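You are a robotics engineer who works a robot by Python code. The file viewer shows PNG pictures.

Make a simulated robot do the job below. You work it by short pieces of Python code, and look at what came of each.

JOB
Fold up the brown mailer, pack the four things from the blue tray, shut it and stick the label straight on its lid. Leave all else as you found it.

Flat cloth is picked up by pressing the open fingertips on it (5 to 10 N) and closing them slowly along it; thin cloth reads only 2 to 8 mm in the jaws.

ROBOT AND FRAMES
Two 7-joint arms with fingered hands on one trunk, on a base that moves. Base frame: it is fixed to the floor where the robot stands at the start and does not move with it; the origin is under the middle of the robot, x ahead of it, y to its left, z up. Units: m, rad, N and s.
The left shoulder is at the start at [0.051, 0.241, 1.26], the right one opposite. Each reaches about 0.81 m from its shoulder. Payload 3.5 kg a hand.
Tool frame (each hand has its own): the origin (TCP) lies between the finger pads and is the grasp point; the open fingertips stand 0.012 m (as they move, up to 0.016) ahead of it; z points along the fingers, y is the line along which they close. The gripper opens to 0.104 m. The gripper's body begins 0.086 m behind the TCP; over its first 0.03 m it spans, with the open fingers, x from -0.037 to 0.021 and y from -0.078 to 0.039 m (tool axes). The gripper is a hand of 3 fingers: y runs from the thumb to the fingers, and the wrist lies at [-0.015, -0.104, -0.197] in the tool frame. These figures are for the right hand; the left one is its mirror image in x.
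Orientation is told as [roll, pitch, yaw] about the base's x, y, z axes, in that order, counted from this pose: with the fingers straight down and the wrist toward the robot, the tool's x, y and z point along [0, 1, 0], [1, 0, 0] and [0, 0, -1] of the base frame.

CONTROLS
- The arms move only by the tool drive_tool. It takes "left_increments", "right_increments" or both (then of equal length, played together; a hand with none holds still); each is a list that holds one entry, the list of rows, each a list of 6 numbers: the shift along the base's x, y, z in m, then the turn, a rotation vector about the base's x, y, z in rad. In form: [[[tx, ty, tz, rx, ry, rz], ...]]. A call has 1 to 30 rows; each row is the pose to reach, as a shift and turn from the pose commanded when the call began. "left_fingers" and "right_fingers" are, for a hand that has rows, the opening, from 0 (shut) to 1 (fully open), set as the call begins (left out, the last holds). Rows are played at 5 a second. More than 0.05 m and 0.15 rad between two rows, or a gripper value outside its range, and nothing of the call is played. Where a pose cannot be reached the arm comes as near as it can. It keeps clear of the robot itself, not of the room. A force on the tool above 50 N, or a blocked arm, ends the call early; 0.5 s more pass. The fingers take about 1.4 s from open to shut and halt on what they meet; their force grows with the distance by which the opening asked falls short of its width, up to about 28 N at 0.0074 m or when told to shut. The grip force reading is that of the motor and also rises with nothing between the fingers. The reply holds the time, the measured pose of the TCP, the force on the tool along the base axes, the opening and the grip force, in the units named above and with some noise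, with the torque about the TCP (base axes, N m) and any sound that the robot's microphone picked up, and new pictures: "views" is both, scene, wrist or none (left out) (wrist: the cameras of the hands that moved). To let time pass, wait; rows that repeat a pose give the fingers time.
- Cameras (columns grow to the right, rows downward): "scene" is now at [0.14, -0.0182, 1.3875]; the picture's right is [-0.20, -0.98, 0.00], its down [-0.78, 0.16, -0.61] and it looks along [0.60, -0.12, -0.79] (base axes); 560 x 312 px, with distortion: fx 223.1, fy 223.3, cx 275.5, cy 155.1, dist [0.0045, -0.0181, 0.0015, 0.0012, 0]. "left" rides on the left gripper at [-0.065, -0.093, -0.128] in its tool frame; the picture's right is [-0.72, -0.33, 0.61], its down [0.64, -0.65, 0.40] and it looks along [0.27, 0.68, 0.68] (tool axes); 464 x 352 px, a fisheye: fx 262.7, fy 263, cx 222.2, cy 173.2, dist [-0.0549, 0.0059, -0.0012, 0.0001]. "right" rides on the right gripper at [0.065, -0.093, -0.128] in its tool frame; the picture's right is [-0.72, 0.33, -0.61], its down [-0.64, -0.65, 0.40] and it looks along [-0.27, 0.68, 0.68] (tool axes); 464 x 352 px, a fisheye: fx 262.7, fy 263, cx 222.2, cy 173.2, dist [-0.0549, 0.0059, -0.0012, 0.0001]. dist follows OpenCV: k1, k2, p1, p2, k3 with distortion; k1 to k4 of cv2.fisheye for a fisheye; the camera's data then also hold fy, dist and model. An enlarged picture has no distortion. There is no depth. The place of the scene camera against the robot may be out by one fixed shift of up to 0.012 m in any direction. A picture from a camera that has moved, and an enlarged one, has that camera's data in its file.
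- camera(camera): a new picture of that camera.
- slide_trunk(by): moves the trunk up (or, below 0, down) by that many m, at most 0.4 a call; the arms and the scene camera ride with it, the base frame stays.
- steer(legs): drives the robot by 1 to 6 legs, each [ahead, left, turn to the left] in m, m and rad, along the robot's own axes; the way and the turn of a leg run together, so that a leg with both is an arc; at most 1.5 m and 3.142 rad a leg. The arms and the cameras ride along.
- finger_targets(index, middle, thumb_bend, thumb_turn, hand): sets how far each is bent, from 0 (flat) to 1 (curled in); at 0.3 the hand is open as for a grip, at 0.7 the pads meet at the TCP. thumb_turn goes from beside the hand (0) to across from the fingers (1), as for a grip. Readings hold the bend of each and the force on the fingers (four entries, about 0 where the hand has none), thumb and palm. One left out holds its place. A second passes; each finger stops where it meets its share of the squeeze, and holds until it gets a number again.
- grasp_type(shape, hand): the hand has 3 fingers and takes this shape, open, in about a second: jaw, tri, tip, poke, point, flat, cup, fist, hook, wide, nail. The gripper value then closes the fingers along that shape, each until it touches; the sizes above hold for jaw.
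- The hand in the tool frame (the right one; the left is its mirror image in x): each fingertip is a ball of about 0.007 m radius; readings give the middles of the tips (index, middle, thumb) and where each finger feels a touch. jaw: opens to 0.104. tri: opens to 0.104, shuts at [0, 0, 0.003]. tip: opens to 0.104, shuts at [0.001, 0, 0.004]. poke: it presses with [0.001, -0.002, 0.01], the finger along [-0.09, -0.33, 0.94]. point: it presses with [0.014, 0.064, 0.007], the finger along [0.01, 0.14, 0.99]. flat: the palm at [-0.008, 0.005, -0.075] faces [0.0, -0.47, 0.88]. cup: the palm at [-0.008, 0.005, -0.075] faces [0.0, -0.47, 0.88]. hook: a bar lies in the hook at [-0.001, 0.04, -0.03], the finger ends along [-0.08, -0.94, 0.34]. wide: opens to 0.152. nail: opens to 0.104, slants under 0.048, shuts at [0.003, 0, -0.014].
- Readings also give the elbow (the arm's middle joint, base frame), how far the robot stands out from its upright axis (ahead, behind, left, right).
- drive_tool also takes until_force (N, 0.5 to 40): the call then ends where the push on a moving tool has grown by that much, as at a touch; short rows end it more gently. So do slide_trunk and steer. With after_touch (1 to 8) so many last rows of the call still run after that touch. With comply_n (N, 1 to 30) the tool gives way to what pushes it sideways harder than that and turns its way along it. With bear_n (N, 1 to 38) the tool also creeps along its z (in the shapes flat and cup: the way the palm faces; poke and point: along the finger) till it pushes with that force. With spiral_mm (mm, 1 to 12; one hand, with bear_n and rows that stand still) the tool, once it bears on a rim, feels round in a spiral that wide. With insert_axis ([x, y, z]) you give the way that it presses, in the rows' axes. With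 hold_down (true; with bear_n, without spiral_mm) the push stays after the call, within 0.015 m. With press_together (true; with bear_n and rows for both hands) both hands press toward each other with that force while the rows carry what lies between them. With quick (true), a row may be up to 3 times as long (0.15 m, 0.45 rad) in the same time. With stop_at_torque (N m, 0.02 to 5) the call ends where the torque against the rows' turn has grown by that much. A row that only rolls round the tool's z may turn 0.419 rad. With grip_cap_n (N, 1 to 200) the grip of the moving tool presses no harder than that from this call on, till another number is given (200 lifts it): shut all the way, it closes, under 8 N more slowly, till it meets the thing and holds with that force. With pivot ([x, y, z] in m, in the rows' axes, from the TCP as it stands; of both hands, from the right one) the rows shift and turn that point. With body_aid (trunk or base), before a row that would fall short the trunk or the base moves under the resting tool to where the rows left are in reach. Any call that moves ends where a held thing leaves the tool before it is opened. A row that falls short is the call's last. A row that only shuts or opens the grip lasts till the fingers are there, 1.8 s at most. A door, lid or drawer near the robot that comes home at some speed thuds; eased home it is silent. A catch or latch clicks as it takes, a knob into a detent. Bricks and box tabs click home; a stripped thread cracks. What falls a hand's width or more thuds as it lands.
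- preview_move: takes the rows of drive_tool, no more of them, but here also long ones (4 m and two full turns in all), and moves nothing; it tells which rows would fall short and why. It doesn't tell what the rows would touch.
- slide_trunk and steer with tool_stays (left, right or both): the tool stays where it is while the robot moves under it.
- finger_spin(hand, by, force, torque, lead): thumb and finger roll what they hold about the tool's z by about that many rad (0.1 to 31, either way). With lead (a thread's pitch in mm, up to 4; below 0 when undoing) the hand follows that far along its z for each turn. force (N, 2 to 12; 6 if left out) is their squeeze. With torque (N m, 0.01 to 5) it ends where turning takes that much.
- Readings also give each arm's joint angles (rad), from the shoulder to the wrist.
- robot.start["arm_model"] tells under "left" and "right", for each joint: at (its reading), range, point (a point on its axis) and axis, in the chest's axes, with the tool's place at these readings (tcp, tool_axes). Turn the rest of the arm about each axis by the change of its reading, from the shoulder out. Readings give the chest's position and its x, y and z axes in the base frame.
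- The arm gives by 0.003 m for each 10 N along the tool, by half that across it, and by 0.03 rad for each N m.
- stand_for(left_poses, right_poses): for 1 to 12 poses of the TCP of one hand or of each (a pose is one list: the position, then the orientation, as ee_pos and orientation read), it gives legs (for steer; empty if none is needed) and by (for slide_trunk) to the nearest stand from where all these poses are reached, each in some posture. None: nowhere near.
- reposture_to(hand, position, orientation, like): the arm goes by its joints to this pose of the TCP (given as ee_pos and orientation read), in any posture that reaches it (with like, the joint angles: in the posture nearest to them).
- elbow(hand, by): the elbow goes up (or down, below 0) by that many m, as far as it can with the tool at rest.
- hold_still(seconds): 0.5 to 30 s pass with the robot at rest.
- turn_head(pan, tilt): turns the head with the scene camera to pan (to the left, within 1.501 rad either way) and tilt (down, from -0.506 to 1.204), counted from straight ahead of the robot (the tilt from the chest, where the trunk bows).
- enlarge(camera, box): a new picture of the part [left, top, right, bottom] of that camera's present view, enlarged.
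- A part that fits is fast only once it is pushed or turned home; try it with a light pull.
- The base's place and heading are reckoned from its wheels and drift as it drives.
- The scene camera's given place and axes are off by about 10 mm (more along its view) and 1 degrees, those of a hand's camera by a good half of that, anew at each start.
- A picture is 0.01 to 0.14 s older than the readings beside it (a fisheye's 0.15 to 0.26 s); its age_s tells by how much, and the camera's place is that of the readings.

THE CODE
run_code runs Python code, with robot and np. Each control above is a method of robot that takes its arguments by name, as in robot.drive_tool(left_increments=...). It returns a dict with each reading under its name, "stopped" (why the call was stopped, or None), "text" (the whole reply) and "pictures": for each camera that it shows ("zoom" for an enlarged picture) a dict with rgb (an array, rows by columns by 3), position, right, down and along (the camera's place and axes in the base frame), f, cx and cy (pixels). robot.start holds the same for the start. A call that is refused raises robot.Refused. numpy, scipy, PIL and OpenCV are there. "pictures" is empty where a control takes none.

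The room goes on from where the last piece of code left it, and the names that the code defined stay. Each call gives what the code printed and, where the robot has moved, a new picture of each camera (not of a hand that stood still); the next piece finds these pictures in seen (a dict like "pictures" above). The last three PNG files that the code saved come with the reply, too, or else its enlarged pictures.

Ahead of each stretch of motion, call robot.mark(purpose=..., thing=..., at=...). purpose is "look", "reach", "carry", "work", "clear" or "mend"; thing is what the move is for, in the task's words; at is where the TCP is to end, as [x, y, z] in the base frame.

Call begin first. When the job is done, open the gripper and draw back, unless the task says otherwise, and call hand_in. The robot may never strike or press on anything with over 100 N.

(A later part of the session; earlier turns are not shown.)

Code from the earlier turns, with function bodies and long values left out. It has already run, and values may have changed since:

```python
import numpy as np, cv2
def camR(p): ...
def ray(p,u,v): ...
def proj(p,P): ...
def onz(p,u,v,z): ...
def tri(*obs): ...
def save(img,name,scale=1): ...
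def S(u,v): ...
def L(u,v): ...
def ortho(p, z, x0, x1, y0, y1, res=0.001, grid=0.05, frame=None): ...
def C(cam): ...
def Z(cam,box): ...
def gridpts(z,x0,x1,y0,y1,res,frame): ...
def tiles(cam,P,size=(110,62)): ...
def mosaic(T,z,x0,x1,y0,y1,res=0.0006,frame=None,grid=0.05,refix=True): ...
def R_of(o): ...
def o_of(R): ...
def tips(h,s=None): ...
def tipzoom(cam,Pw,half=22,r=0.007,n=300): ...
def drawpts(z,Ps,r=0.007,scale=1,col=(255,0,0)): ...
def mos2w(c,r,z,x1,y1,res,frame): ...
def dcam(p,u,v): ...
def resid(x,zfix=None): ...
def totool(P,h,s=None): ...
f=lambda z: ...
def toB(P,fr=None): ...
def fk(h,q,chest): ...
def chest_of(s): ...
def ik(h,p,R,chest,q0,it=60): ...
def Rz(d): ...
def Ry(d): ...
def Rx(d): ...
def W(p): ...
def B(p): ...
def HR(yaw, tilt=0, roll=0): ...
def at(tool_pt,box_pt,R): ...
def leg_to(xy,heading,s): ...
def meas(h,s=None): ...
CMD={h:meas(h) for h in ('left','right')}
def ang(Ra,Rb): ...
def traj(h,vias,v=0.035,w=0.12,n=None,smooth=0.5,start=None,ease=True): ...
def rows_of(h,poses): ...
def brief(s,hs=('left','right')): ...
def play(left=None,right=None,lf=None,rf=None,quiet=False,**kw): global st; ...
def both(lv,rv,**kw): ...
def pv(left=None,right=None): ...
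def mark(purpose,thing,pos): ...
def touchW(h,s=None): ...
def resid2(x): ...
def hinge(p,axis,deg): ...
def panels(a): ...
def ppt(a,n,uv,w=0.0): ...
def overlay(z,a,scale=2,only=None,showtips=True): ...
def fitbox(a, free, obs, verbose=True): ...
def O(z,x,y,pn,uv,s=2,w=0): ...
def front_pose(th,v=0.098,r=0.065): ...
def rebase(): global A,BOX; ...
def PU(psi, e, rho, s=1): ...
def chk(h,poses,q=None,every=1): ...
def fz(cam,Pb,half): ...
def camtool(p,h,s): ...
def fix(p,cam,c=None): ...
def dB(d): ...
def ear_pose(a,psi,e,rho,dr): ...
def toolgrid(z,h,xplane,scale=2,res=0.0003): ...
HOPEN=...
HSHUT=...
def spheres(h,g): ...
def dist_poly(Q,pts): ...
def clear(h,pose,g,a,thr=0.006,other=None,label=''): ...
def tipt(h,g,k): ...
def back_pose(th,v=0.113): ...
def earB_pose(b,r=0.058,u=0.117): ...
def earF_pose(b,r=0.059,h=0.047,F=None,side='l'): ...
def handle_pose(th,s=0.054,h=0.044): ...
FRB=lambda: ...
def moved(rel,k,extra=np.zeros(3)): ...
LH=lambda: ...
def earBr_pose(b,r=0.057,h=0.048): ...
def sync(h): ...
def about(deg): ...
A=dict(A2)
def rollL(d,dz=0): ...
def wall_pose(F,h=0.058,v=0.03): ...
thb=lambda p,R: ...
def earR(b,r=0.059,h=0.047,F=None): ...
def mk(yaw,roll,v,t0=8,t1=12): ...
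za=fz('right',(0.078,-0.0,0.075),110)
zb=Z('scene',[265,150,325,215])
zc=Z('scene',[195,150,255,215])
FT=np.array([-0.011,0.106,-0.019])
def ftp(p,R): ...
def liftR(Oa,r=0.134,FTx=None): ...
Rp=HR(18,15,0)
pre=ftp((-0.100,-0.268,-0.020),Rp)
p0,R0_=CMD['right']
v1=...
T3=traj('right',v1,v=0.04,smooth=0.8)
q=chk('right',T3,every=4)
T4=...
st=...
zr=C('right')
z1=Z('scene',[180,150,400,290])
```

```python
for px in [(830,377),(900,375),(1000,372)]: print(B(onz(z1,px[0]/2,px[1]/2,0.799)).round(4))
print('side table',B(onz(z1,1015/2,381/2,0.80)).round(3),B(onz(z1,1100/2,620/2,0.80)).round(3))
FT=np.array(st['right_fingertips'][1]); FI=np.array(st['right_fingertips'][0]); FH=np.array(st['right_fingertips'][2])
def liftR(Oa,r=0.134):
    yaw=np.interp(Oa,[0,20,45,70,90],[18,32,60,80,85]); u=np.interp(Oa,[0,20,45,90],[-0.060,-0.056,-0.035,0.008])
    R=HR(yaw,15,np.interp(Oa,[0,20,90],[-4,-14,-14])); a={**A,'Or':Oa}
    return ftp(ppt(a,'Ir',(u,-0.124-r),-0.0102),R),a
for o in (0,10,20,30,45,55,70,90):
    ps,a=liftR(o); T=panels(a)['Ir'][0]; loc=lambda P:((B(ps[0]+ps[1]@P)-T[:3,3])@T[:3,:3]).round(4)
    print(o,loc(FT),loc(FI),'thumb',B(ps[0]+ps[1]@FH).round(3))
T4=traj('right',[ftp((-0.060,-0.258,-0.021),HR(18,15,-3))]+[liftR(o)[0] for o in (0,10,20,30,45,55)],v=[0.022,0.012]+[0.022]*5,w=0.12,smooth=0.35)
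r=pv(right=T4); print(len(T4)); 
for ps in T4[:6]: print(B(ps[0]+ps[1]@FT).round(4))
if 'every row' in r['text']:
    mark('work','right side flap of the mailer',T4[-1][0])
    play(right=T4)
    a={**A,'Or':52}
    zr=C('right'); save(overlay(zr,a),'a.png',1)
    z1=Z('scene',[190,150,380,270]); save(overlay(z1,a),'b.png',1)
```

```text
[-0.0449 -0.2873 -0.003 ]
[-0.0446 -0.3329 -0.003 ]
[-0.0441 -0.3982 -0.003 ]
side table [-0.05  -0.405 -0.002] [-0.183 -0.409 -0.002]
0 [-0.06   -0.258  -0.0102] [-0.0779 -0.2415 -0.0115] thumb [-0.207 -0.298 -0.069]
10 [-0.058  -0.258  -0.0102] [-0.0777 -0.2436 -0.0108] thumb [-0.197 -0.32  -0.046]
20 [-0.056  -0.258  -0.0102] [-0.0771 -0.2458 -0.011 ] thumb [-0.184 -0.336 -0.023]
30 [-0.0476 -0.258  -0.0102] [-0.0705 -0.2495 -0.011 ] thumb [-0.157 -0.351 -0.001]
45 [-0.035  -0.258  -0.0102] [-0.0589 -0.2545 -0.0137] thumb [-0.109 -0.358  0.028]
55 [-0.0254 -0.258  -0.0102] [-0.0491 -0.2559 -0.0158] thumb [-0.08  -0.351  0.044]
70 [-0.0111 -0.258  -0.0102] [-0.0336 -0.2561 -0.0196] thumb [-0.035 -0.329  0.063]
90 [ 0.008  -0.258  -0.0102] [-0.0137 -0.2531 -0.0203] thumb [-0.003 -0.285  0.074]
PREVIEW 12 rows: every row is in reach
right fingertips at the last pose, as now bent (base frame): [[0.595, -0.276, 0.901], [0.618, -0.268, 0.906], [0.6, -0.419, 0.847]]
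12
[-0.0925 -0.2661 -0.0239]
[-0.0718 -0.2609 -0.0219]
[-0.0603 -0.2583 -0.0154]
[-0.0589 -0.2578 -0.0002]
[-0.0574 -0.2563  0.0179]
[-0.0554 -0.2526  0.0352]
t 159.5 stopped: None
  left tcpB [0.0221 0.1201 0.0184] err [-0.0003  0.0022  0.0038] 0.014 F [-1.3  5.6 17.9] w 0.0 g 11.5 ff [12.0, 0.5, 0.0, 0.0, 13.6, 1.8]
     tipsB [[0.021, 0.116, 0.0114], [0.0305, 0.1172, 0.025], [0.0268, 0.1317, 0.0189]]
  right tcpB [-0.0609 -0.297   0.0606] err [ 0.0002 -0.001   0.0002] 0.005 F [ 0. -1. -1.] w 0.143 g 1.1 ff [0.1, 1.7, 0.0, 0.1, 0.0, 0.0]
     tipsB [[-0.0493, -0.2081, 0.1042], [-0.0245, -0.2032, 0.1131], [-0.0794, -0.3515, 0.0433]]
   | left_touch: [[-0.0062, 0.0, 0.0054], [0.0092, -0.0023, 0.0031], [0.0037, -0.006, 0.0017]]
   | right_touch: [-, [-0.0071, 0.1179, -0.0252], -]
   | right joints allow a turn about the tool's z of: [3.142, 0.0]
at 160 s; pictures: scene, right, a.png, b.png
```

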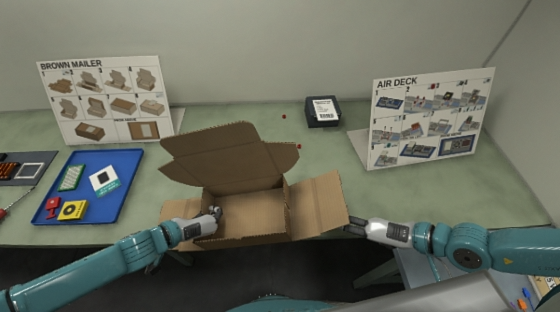

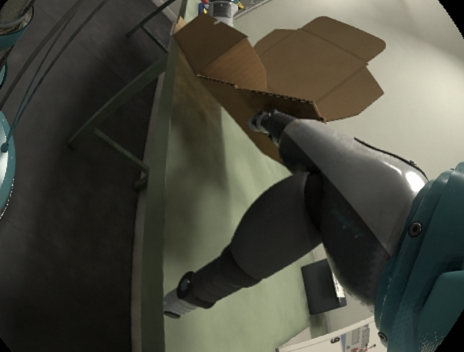

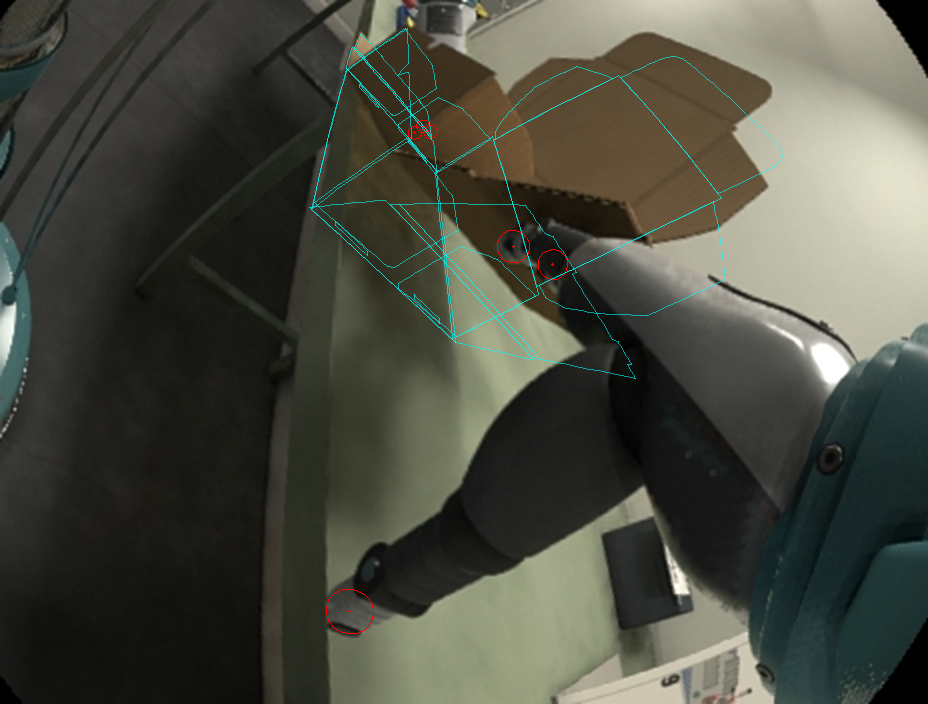

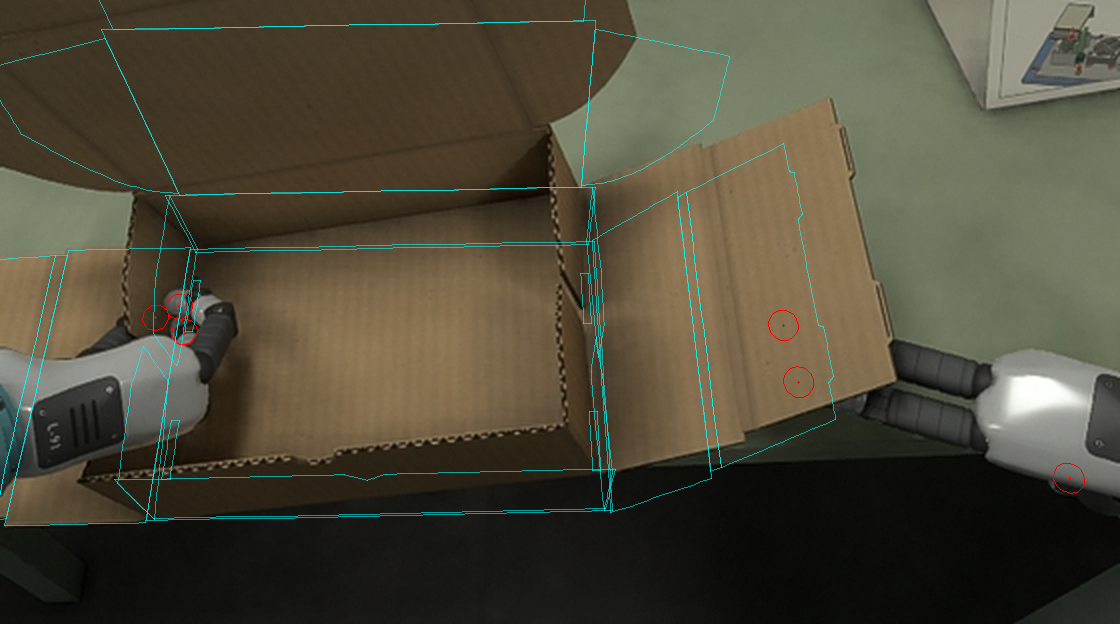

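```python
save(z1['rgb'],'a.png',2)
zl=C('left'); save(zl['rgb'],'b.png',2)
obs=[O(z1,831,98,'Ir',(.073,-.278)),O(z1,896,381,'Ir',(-.073,-.278)),O(z1,700,144,'Or',(.080,-.1985)),O(z1,744,441,'Or',(-.080,-.1985)),O(z1,612,471,'Or',(-.080,-.124)),
O(z1,567,425,'F',(-.154,-.1205)),O(z1,80,481,'F',(-.154,.1205)),O(z1,549,126,'B',(.155,-.1205)),O(z1,137,191,'B',(.155,.1205)),O(z1,146,522,'base',(-.079,.124)),O(z1,196,250,'base',(.079,.12)),
O(zr,651,241,'Ir',(.073,-.278))][:-1]
A3=fitbox({**A,'rx':-15,'dz':0.03,'Or':20,'Sr':5},['rx','ry','rz','du','dv','dz','Or','Sr','F','B'],obs)
A3['Ol']=-A3['rx']
save(overlay(z1,A3),'a.png',1); save(overlay(zl,A3),'b.png',1); save(overlay(zr,A3),'c.png',1)
print(ppt(A3,'base',(0,.124)),ppt(A3,'base',(0,-.124)),ppt(A3,'Ir',(0,-.278)))
```

```text
{'rx': -14.4281, 'ry': 0.5789, 'rz': 0.417, 'du': 0.0009, 'dv': 0.0029, 'dz': 0.031, 'Or': 21.5638, 'Sr': 6.0356, 'F': 88.6678, 'B': 89.6986} res mm [0.2 0.8 0.6 0.2 2.6 0.8 0.3 1.7 1.5 1.4 0.6]
[-0.0003  0.123   0.0001] [ 0.0021 -0.1172  0.0619] [ 0.0039 -0.236   0.1586]
at 160 s; pictures: a.png, b.png, c.png
```

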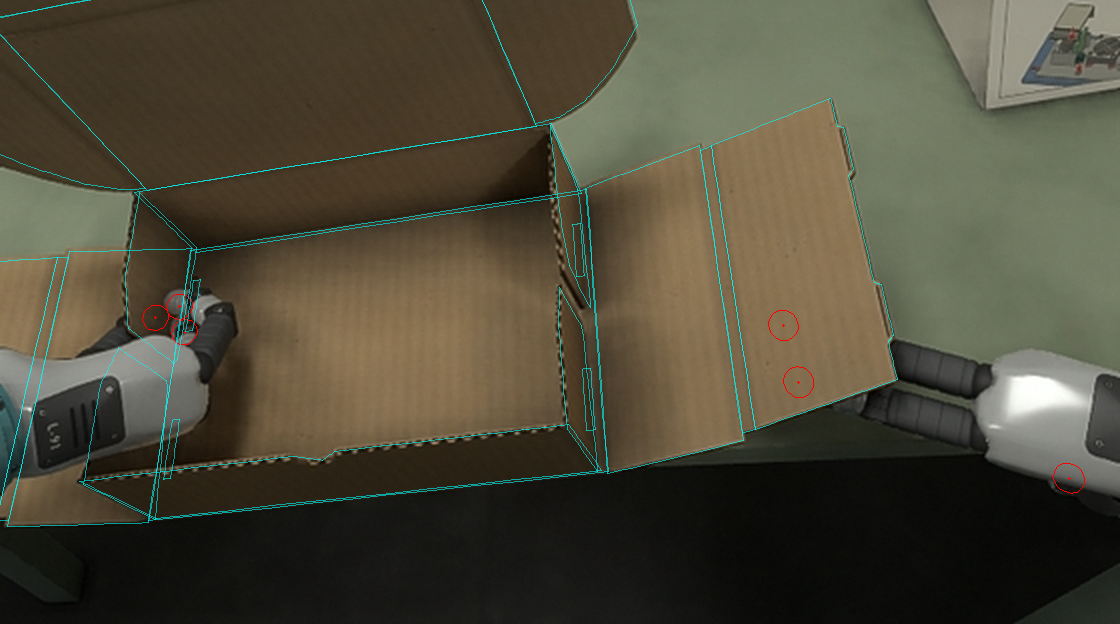

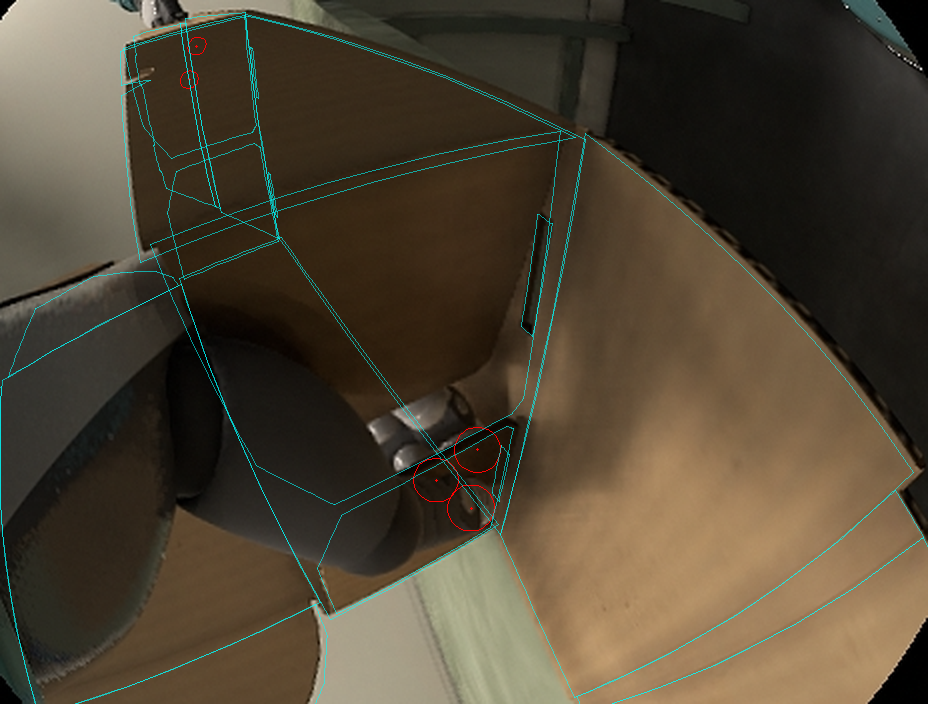

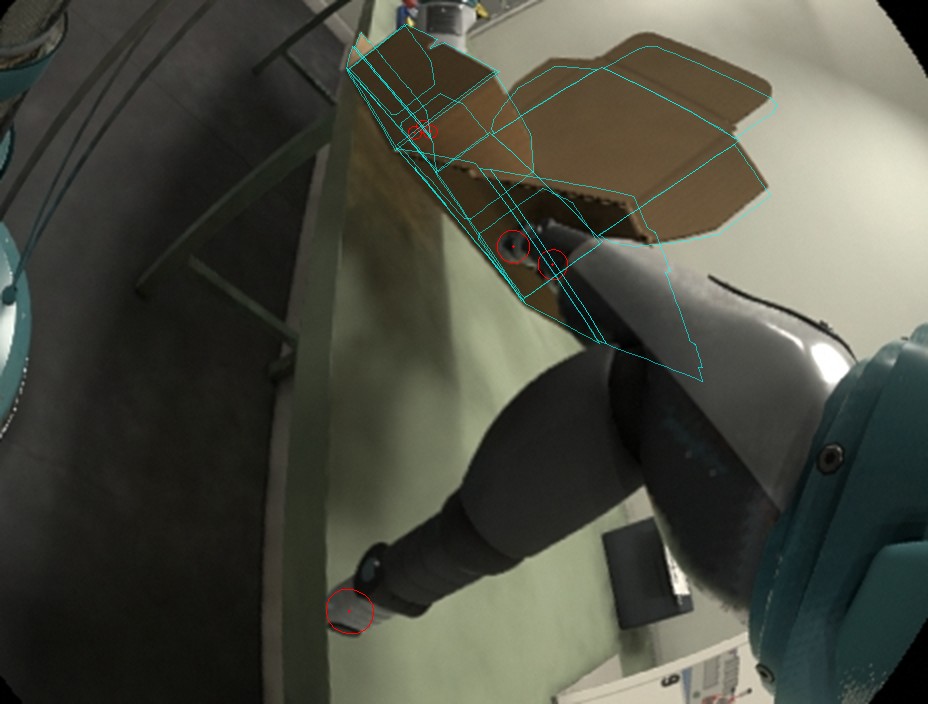

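```python
print(st['right_fingertips'],st['right_bend'],st['right_joint angles'])
FT=np.array([-0.0106,0.106,-0.019])
def sp(u,v,z,sig,yaw,roll): return ftp((u,v,z),HR(yaw,37-sig,roll))
print(B(CMD['right'][0]+CMD['right'][1]@FT))
for roll,sg in [(-14,80),(-25,80),(-35,80)]:
    v5=[sp(-0.020,-0.205,0.110,42,76,-14+(roll+14)*.3),sp(-0.012,-0.217,0.092,60,82,-14+(roll+14)*.7),sp(-0.005,-0.227,0.083,sg,86,roll),sp(0.0,-0.19,0.105,sg+3,88,roll),sp(0.005,-0.143,0.120,sg+6,90,roll)]
    T5=traj('right',v5,v=0.025,w=0.13,smooth=0.5); print(roll,len(T5)); r=pv(right=T5); chk('right',T5,every=5)
```

```text
[[0.0117, 0.096, -0.0239], [-0.0109, 0.1104, -0.0237], [0.0007, -0.0601, 0.0022]] [0.0, 0.0, 0.31, 0.99] [-0.204, 1.344, -0.864, 1.99, -2.035, -0.171, 2.442]
[-0.0251 -0.2057  0.1074]
-14 13
PREVIEW 13 rows: every row is in reach
right fingertips at the last pose, as now bent (base frame): [[0.608, -0.205, 0.927], [0.629, -0.19, 0.922], [0.625, -0.327, 1.028]]
0 0.0001 [-0.49  1.28 -0.47  2.05 -1.85  0.04  2.19] elb [-0.27 -0.58  0.43] wr [-0.135 -0.421  0.239] cam [-0.184 -0.376  0.155]
5 0.0000 [-0.2   0.98 -0.32  2.33 -2.51  1.31  2.64] elb [-0.26 -0.54  0.35] wr [-0.082 -0.321  0.336] cam [-0.145 -0.333  0.251]
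10 0.0001 [ 0.44  0.68 -0.87  2.29 -2.66  2.01  2.83] elb [-0.15 -0.44  0.31] wr [-0.061 -0.187  0.378] cam [-0.126 -0.228  0.305]
12 0.0039 [ 0.7   0.64 -1.12  2.24 -2.52  2.01  3.  ] elb [-0.1  -0.42  0.33] wr [-0.056 -0.15   0.388] cam [-0.122 -0.191  0.317]
-25 13
PREVIEW 13 rows: every row is in reach
right fingertips at the last pose, as now bent (base frame): [[0.608, -0.205, 0.923], [0.629, -0.19, 0.923], [0.606, -0.331, 1.019]]
0 0.0001 [-0.53  1.25 -0.42  2.05 -1.83  0.05  2.15] elb [-0.27 -0.58  0.43] wr [-0.137 -0.42   0.238] cam [-0.185 -0.375  0.154]
5 0.0000 [-0.38  0.87 -0.23  2.39 -2.74  1.25  2.59] elb [-0.3  -0.53  0.34] wr [-0.116 -0.318  0.325] cam [-0.167 -0.331  0.233]
7 0.0036 [ 0.23  1.03 -0.94  2.41 -2.86  1.56  3.  ] elb [-0.2  -0.53  0.36] wr [-0.114 -0.261  0.336] cam [-0.169 -0.292  0.245]
8 0.0045 [ 0.33  0.95 -1.01  2.41 -2.86  1.71  3.  ] elb [-0.18 -0.51  0.34] wr [-0.111 -0.236  0.344] cam [-0.167 -0.272  0.255]
9 0.0029 [ 0.41  0.86 -1.06  2.41 -2.86  1.83  3.  ] elb [-0.16 -0.49  0.33] wr [-0.11  -0.212  0.354] cam [-0.164 -0.25   0.267]
10 0.0021 [ 0.48  0.76 -1.1   2.39 -2.86  1.93  3.  ] elb [-0.15 -0.46  0.32] wr [-0.109 -0.186  0.362] cam [-0.161 -0.227  0.277]
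11 0.0031 [ 0.54  0.67 -1.14  2.36 -2.86  2.01  3.  ] elb [-0.13 -0.44  0.31] wr [-0.107 -0.163  0.369] cam [-0.159 -0.203  0.285]
12 0.0086 [ 0.56  0.65 -1.15  2.35 -2.86  2.01  3.  ] elb [-0.13 -0.43  0.31] wr [-0.106 -0.156  0.37 ] cam [-0.157 -0.191  0.289]
-35 13
PREVIEW 13 rows: every row is in reach
right fingertips at the last pose, as now bent (base frame): [[0.608, -0.205, 0.919], [0.629, -0.19, 0.923], [0.591, -0.335, 1.007]]
0 0.0002 [-0.57  1.23 -0.37  2.05 -1.81  0.07  2.11] elb [-0.28 -0.58  0.42] wr [-0.139 -0.42   0.237] cam [-0.186 -0.375  0.153]
5 0.0019 [-0.54  0.2   0.13  2.41 -2.86  1.28  1.89] elb [-0.41 -0.38  0.27] wr [-0.144 -0.32   0.311] cam [-0.184 -0.331  0.213]
6 0.0342 [-0.55 -0.    0.21  2.44 -2.86  1.35  1.67] elb [-0.42 -0.41  0.28] wr [-0.158 -0.319  0.312] cam [-0.189 -0.312  0.216]
7 0.0439 [-0.55 -0.4   0.4   2.46 -2.86  1.17  1.18] elb [-0.44 -0.21  0.28] wr [-0.184 -0.316  0.304] cam [-0.193 -0.292  0.217]
8 0.0583 [-0.61 -0.4   0.36  2.49 -2.86  1.12  1.17] elb [-0.45 -0.21  0.29] wr [-0.192 -0.31   0.308] cam [-0.193 -0.272  0.224]
9 0.0700 [-0.63 -0.4   0.31  2.51 -2.86  1.1   1.17] elb [-0.46 -0.21  0.29] wr [-0.194 -0.301  0.313] cam [-0.19  -0.251  0.236]
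10 0.0826 [-0.65 -0.4   0.26  2.51 -2.86  1.06  1.15] elb [-0.46 -0.21  0.3 ] wr [-0.196 -0.291  0.312] cam [-0.188 -0.228  0.246]
11 0.0953 [-0.68 -0.4   0.19  2.51 -2.86  1.01  1.14] elb [-0.47 -0.21  0.3 ] wr [-0.199 -0.279  0.311] cam [-0.185 -0.203  0.254]
12 0.1016 [-0.7  -0.4   0.16  2.51 -2.86  0.98  1.12] elb [-0.47 -0.21  0.3 ] wr [-0.201 -0.273  0.311] cam [-0.184 -0.191  0.258]
at 160 s; pictures: scene
```

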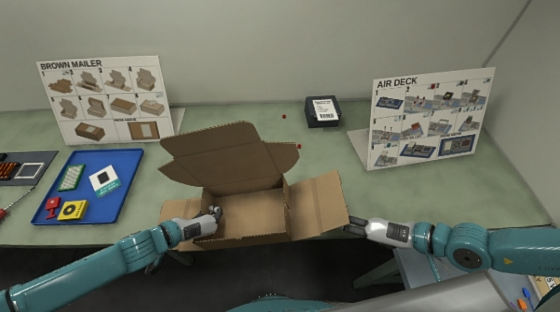

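```python
FT=np.array([-0.0109,0.110,-0.0235])
def sp(u,v,z,sig,yaw,roll): return ftp((u,v,z),HR(yaw,33-sig,roll))
print(B(CMD['right'][0]+CMD['right'][1]@FT))
v5=[sp(-0.018,-0.203,0.111,40,76,-14),sp(-0.010,-0.214,0.093,58,82,-14),sp(-0.003,-0.222,0.083,74,86,-14),sp(0.002,-0.185,0.100,76,88,-14)]
T5=traj('right',v5,v=0.014,w=0.11,smooth=0.5); r=pv(right=T5); print(len(T5))
if 'every row' in r['text']:
    mark('work','right side flap of the mailer',T5[-1][0])
    play(right=T5)
    a={**A,'Or':60,'Sr':6}
    zr=C('right'); save(overlay(zr,a),'a.png',1)
    z1=Z('scene',[190,150,380,270]); save(overlay(z1,a),'b.png',1)
```

```text
[-0.025  -0.2028  0.1127]
PREVIEW 13 rows: every row is in reach
right fingertips at the last pose, as now bent (base frame): [[0.617, -0.253, 0.906], [0.638, -0.238, 0.902], [0.635, -0.384, 0.994]]
13
t 162.8 stopped: None
  left tcpB [0.0222 0.1176 0.0187] err [-0.0002 -0.0003  0.0041] 0.014 F [-0.2  1.  14.9] w 0.0 g 11.1 ff [8.7, 1.7, 0.0, 0.0, 12.7, 4.8]
     tipsB [[0.0212, 0.1146, 0.0124], [0.0307, 0.1147, 0.0253], [0.0268, 0.1281, 0.0198]]
  right tcpB [-0.0257 -0.2811  0.154 ] err [ 0.0003 -0.0006  0.0005] 0.004 F [-0.5 -0.9  0.2] w 0.1438 g 0.2 ff [0.0, 0.8, 0.0, 0.0, 0.1, 0.0]
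     tipsB [[-0.0228, -0.1948, 0.1042], [0.0005, -0.1987, 0.0992], [-0.0375, -0.3262, 0.1921]]
   | left_touch: [[-0.0053, -0.0007, 0.0048], [0.0111, -0.0027, 0.0029], [0.0042, -0.0058, 0.0025]]
   | right_touch: [-, [-0.0104, 0.0593, -0.0701], -]
   | right joints allow a turn about the tool's z of: [0.175, -3.491]
at 163 s; pictures: scene, right, a.png, b.png
```

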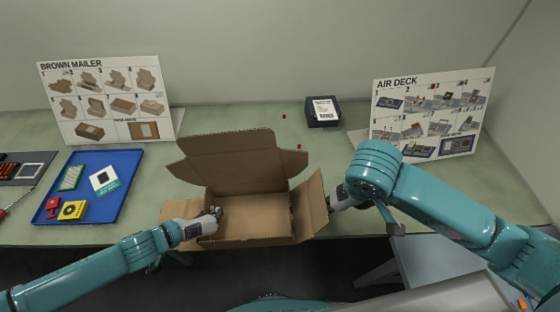

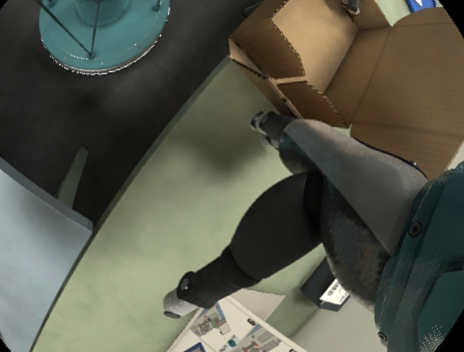

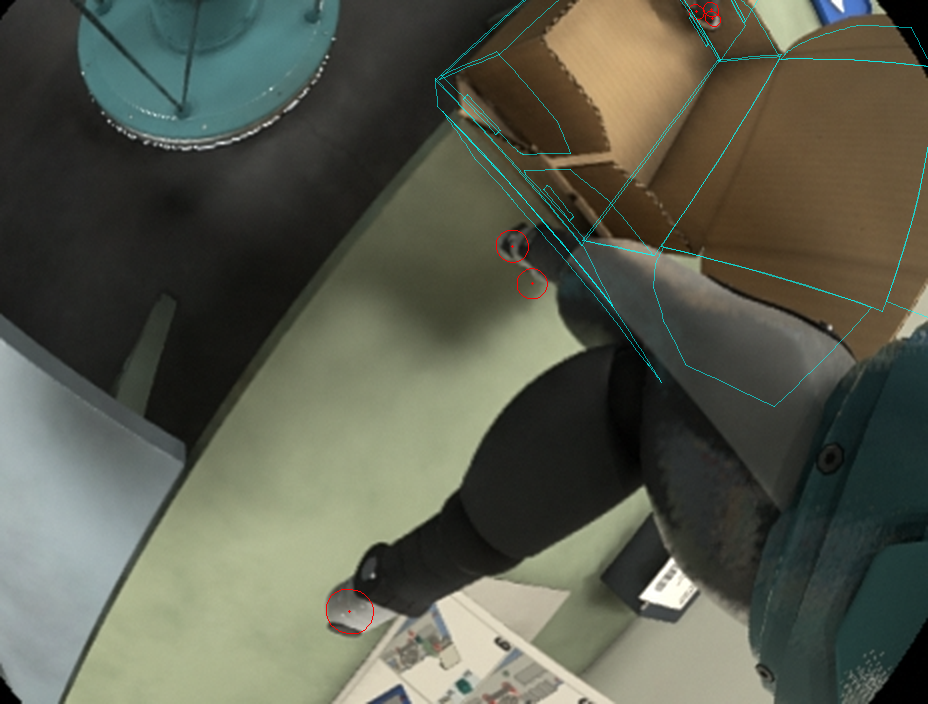

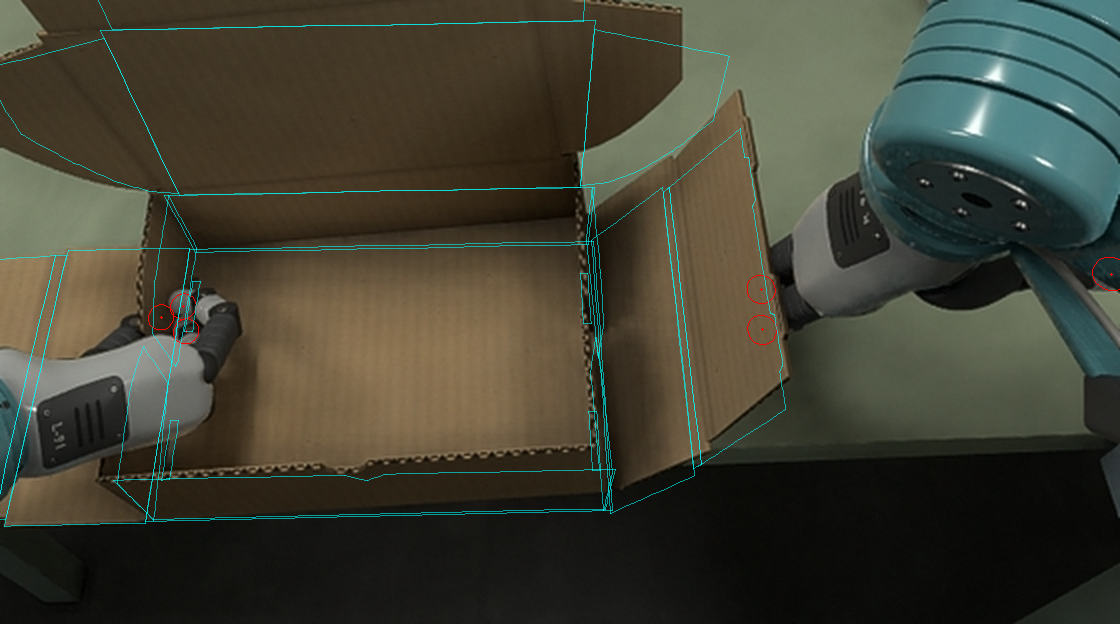

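```python
obs=[O(z1,738,91,'Ir',(.073,-.278)),O(z1,789,377,'Ir',(-.073,-.278)),O(z1,671,157,'Or',(.080,-.1985)),O(z1,709,449,'Or',(-.080,-.1985)),O(z1,620,488,'Or',(-.080,-.124)),
O(z1,594,446,'F',(-.154,-.1205)),O(z1,99,479,'F',(-.154,.1205)),O(z1,577,151,'B',(.155,-.1205)),O(z1,150,193,'B',(.155,.1205)),O(z1,146,522,'base',(-.079,.124)),O(z1,196,250,'base',(.079,.12)),O(z1,682,9,'Wr',(.2788,-.178)),O(z1,683,77,'Wr',(.2217,-.178))]
A3=fitbox({**A,'rx':-8,'dz':0.02,'Or':50,'Sr':5},['rx','ry','rz','du','dv','dz','Or','Sr','F','B','L'],obs)
A3['Ol']=-A3['rx']
save(overlay(z1,A3),'a.png',1); save(overlay(zr,A3),'c.png',1)
print(ppt(A3,'base',(0,.124)),ppt(A3,'base',(0,-.124)),ppt(A3,'Ir',(0,-.278)),st['right_fingertips'],st['right_bend'])
z2=fz('right',(0.0,-0.125,0.06),90); save(overlay(z2,A3),'b.png',1)
```

```text
{'rx': -7.2298, 'ry': 0.1202, 'rz': 0.5721, 'du': 0.0011, 'dv': -0.0001, 'dz': 0.0158, 'Or': 49.6582, 'Sr': 14.8257, 'F': 89.0964, 'B': 90.11, 'L': 2.2219} res mm [0.8 0.6 0.2 0.7 3.4 2.4 0.7 0.6 0.6 1.5 0.5 0.5 0.4]
[-0.0002  0.1229  0.0002] [ 0.0024 -0.1231  0.0314] [ 0.0033 -0.1877  0.1684] [[0.0121, 0.0961, -0.0237], [-0.0094, 0.101, -0.0139], [0.0007, -0.0601, 0.0022]] [0.0, 0.04, 0.31, 0.99]
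at 163 s; pictures: a.png, c.png, b.png
```

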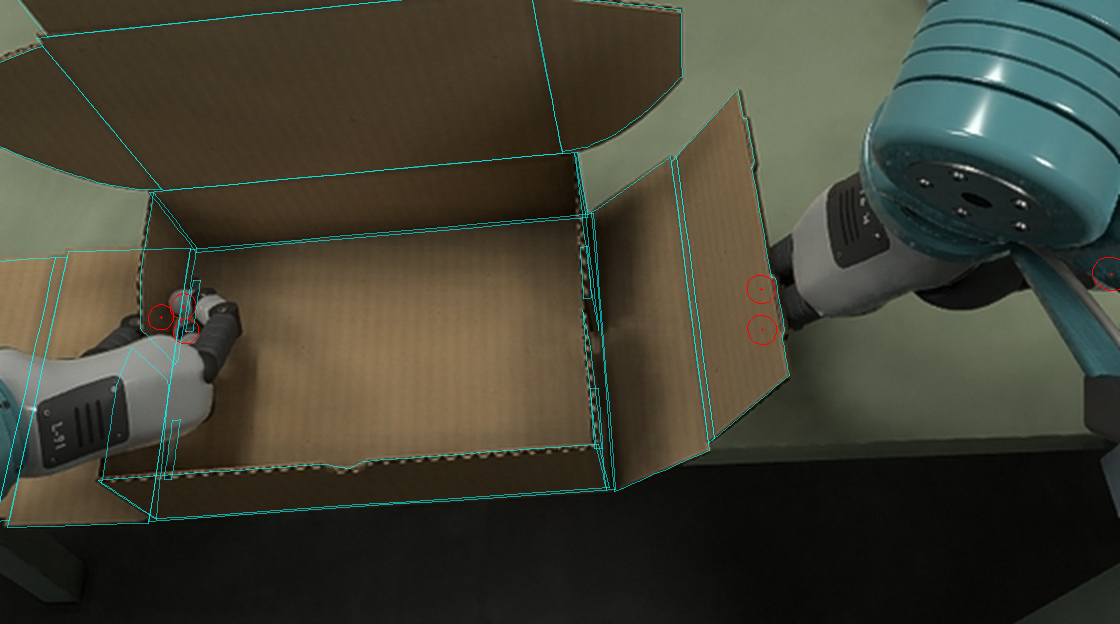

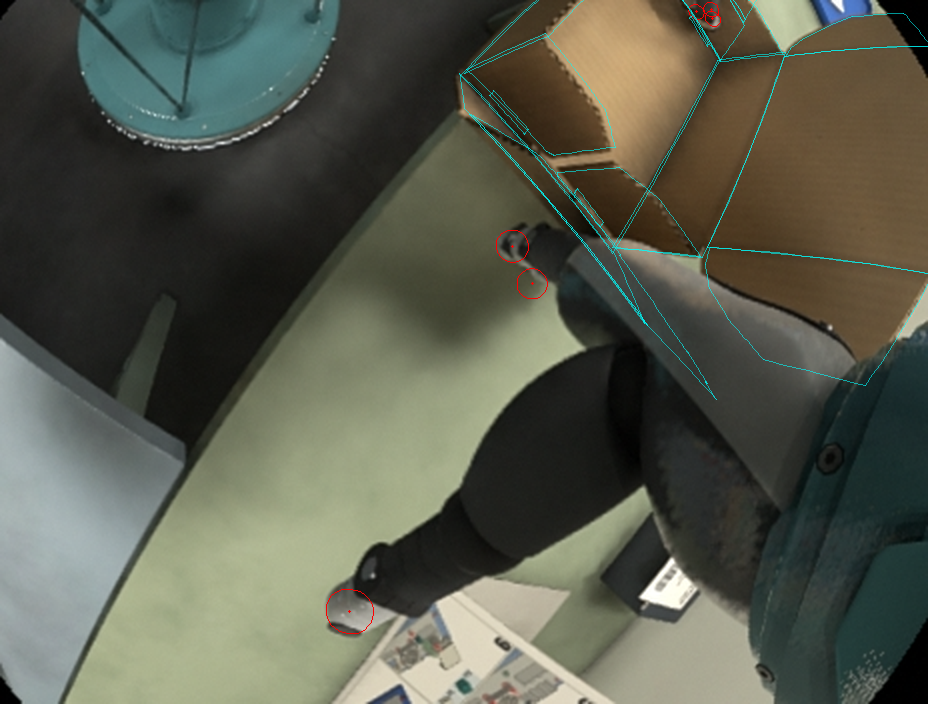

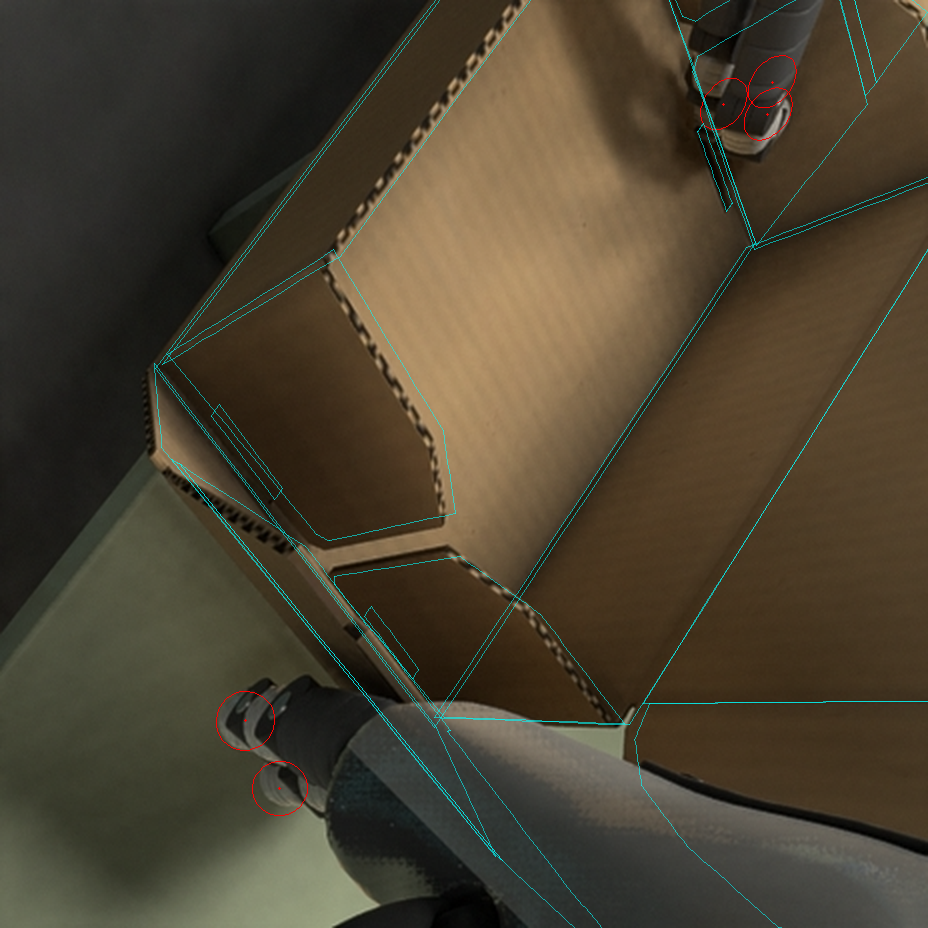

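```python
G2=0.47
def jpt(h,g,k,j):
    P=(1-g)*np.array(HSHUT[k][j])+g*np.array(HOPEN[k][j]); return P*[-1,1,1] if h=='right' else P
def onwall(h,side,Oa,SI,d,R,g,u=0.0,gap=0.001):
    s=1 if side=='l' else -1
    a={**A,'O'+side:Oa,'S'+side:min(SI*0.6,90),'I'+side:SI-min(SI*0.6,90)}
    T,pts=panels(a)['I'+side]; nm,Pt,rd=spheres(h,g); m=np.array([n[0] in 'im' for n in nm])
    mid=(jpt(h,g,'i',3)+jpt(h,g,'m',3))/2
    for w in np.arange(-0.04,0,0.0002):
        p=at(mid,ppt(a,'I'+side,(u,s*(0.2055+d)),w),R); Q=B(p+Pt[m]@R.T)
        if (dist_poly((Q-T[:3,3])@T[:3,:3],pts)-rd[m]).min()<gap: break
    return (p,R),a
PIP=jpt('right',G2,'m',1)
def pp(u,v,z,t,yaw=88,roll=-12): R=HR(yaw,t,roll); return (at(PIP,(u,v,z),R),R)
print('PIP now',B(CMD['right'][0]+CMD['right'][1]@PIP))
v6=[pp(-0.004,-0.202,0.122,-30),pp(-0.002,-0.190,0.122,-12),pp(0.0,-0.180,0.136,8)]
for Oa,SI,d,t in [(76,14,0.036,22),(90,16,0.047,28),(90,35,0.052,28),(90,55,0.050,28),(90,72,0.045,27),(90,88,0.039,25)]:
    ps,a=onwall('right','r',Oa,SI,d,HR(90,t,-9),G2); v6.append(ps)
    print(Oa,SI,'tip',B(ps[0]+ps[1]@jpt('right',G2,'m',3)).round(3),'th',B(ps[0]+ps[1]@jpt('right',G2,'t',3)).round(3),end=' '); clear('right',ps,G2,a,thr=0.008,other=LH())
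T6=traj('right',v6,v=0.02,w=0.13,smooth=0.4); print(len(T6)); r=pv(right=T6); chk('right',T6,every=5)
```

```text
PIP now [-0.0087 -0.2226  0.1469]
76 14 tip [ 0.008 -0.158  0.115] th [ 0.001 -0.217  0.091]  {'m_mid|Ir': 1, 'm_dist|Ir': 1, 'm_tip|Ir': 6, 'i_tip|Ir': 8}
90 16 tip [ 0.008 -0.119  0.129] th [ 0.002 -0.175  0.099]  {'m_tip|Ir': 1, 'i_tip|Ir': 1, 'm_dist|Ir': 1, 'i_dist|Ir': 4, 'm_mid|Ir': 4}
90 35 tip [ 0.008 -0.099  0.129] th [ 0.002 -0.155  0.099]  {'i_tip|Ir': 1, 'm_tip|Ir': 1, 'm_dist|Ir': 3, 'i_dist|Ir': 4}
90 55 tip [ 0.008 -0.084  0.117] th [ 0.002 -0.141  0.087]  {'i_tip|Ir': 1, 'm_tip|Ir': 2, 'm_dist|Ir': 4, 'i_dist|Ir': 4}
90 72 tip [ 0.008 -0.079  0.103] th [ 0.002 -0.136  0.074]  {'i_tip|Ir': 1, 't_tip|Or': 3, 't_tip|Sr': 3, 'm_tip|Ir': 3, 'i_dist|Ir': 5, 't_dist|Or': 6, 't_dist|Sr': 6, 'm_dist|Ir': 6}
90 88 tip [ 0.008 -0.079  0.091] th [ 0.002 -0.137  0.064]  {'i_tip|Ir': 1, 'm_tip|Ir': 3, 't_tip|Or': 4, 'i_dist|Ir': 4, 't_dist|Or': 6, 'm_dist|Ir': 7}
16
PREVIEW 16 rows: every row is in reach
right fingertips at the last pose, as now bent (base frame): [[0.577, -0.096, 0.941], [0.599, -0.086, 0.929], [0.634, -0.216, 0.854]]
0 0.0000 [ 0.2   0.71 -0.62  2.3  -2.69  1.83  2.65] elb [-0.2  -0.46  0.29] wr [-0.059 -0.228  0.361] cam [-0.124 -0.262  0.283]
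5 0.0000 [-0.08  0.85 -0.36  2.12 -2.19  1.07  2.3 ] elb [-0.25 -0.51  0.32] wr [-0.042 -0.321  0.303] cam [-0.105 -0.315  0.218]
10 0.0000 [-0.04  0.75 -0.33  1.82 -1.44  0.93  1.64] elb [-0.24 -0.49  0.3 ] wr [-0.007 -0.348  0.246] cam [-0.077 -0.308  0.177]
15 0.0002 [ 0.06  0.59 -0.47  1.73 -1.58  0.87  1.67] elb [-0.23 -0.44  0.27] wr [-0.007 -0.288  0.215] cam [-0.077 -0.248  0.145]
at 163 s; pictures: scene
```

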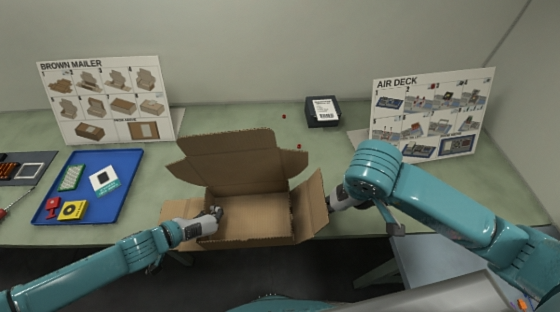

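```python
T6=traj('right',v6[:6],v=0.018,w=0.12,smooth=0.4); print(len(T6))
mark('work','right side flap of the mailer',T6[-1][0])
play(right=T6,rf=G2,grip_cap_n=200)
a={**A,'Or':90,'Sr':20,'Ir':15}
zr=C('right'); save(overlay(zr,a),'a.png',1)
z1=Z('scene',[190,150,380,270]); save(overlay(z1,a),'b.png',1)
```

```text
15
t 166.5 stopped: None
  left tcpB [0.0232 0.1224 0.0184] err [0.0008 0.0045 0.0038] 0.039 F [-0.9 10.7 14.8] w 0.0 g 10.6 ff [21.0, 0.1, 0.0, 0.0, 23.6, 0.7]
     tipsB [[0.0221, 0.118, 0.011], [0.0301, 0.1207, 0.0263], [0.0268, 0.1346, 0.0177]]
  right tcpB [ 0.0017 -0.1322  0.1198] err [ 0.0024 -0.0036  0.0036] 0.031 F [  1.3 -17.1   6.2] w 0.0462 g 0.2 ff [2.7, 15.5, 0.0, 0.0, 0.0, 0.0]
     tipsB [[-0.0048, -0.1048, 0.1296], [0.011, -0.1074, 0.1326], [0.0041, -0.1585, 0.102]]
   | left_touch: [[-0.0075, 0.0008, 0.0054], -, [-0.0096, -0.0165, -0.0897]]
   | right_touch: [[0.0087, 0.0316, 0.0113], [-0.0111, 0.0462, -0.0017], -]
   | right joints allow a turn about the tool's z of: [1.222, -3.84]
at 167 s; pictures: scene, right, left, a.png, b.png
```

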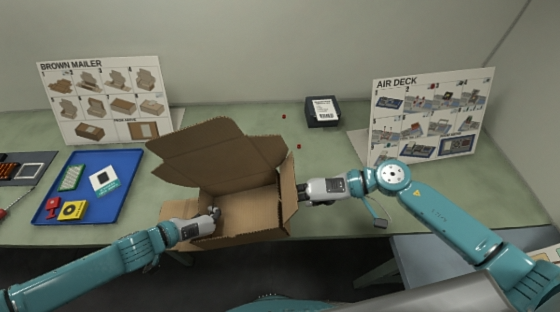

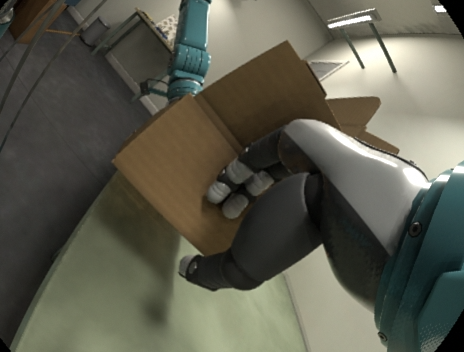

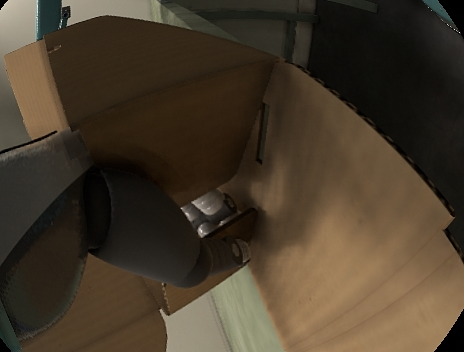

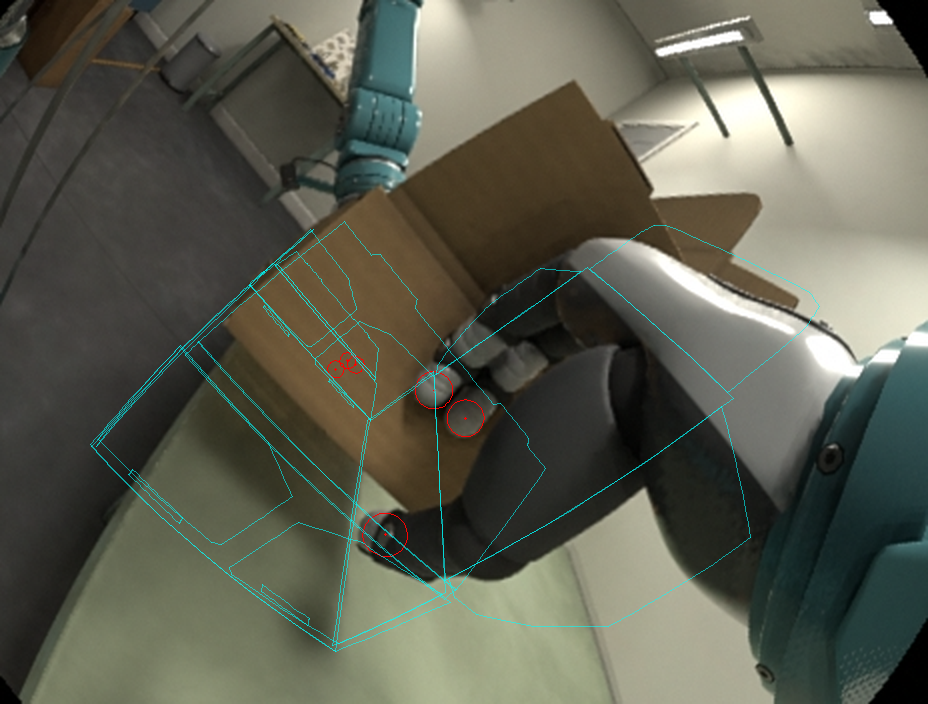

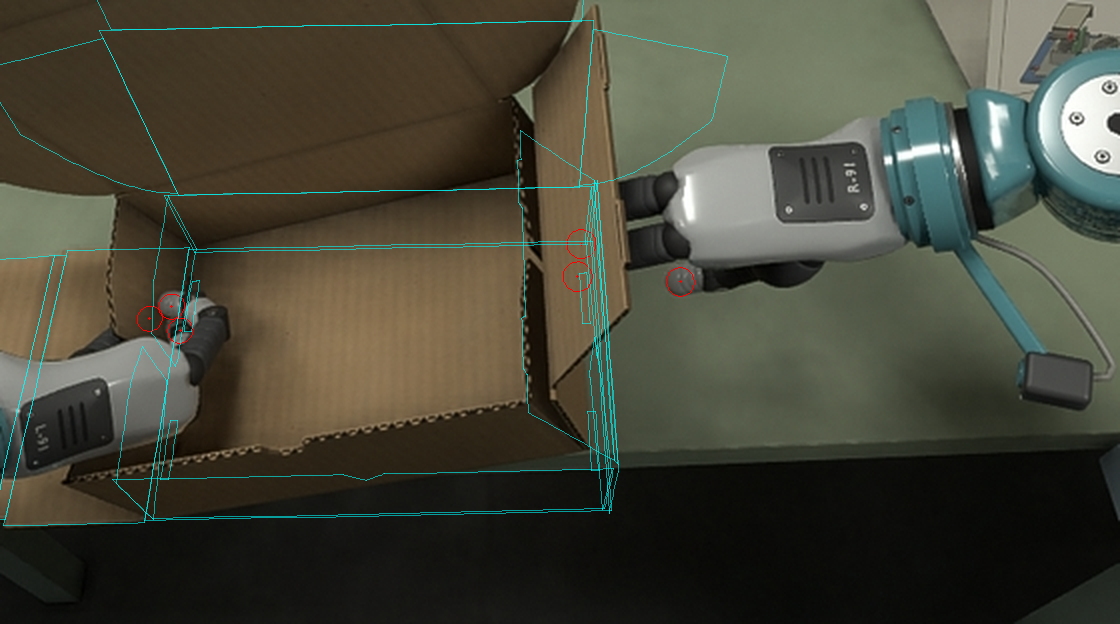

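```python
obs=[O(z1,596,5,'Ir',(.073,-.278)),O(z1,631,314,'Ir',(-.073,-.278)),O(z1,531,88,'Or',(.080,-.1985)),O(z1,553,397,'Or',(-.080,-.1985)),O(z1,591,451,'Or',(-.080,-.124)),
O(z1,528,400,'F',(-.154,-.1205)),O(z1,66,481,'F',(-.154,.1205)),O(z1,514,97,'B',(.155,-.1205)),O(z1,118,196,'B',(.155,.1205)),O(z1,146,522,'base',(-.079,.124)),O(z1,196,250,'base',(.079,.12)),
O(zr,573,80,'Ir',(-.073,-.278),w=-.003),O(zr,222,318,'Or',(-.080,-.124),w=-.002),O(zr,384,187,'Or',(-.080,-.1985),w=-.002)]
A3=fitbox({**A,'rx':-20,'dz':0.04,'Or':80,'Sr':-20},['rx','ry','rz','du','dv','dz','Or','Sr','F','B'],obs)
A3['Ol']=-A3['rx']
zb=Z('scene',[250,120,320,185]); save(zb['rgb'],'a.png',2); save(overlay(zb,A3),'b.png',1)
zs=Z('scene',[130,100,350,260]); save(overlay(zs,A3),'c.png',1)
```

```text
{'rx': -21.3288, 'ry': 0.164, 'rz': 1.0507, 'du': 0.0025, 'dv': 0.0077, 'dz': 0.0436, 'Or': 84.3675, 'Sr': -36.6842, 'F': 89.8987, 'B': 89.8116} res mm [1.3 1.5 1.3 2.  0.9 0.5 0.5 0.4 0.5 2.  1.2 1.9 1.6 1.1]
at 167 s; pictures: a.png, b.png, c.png
```

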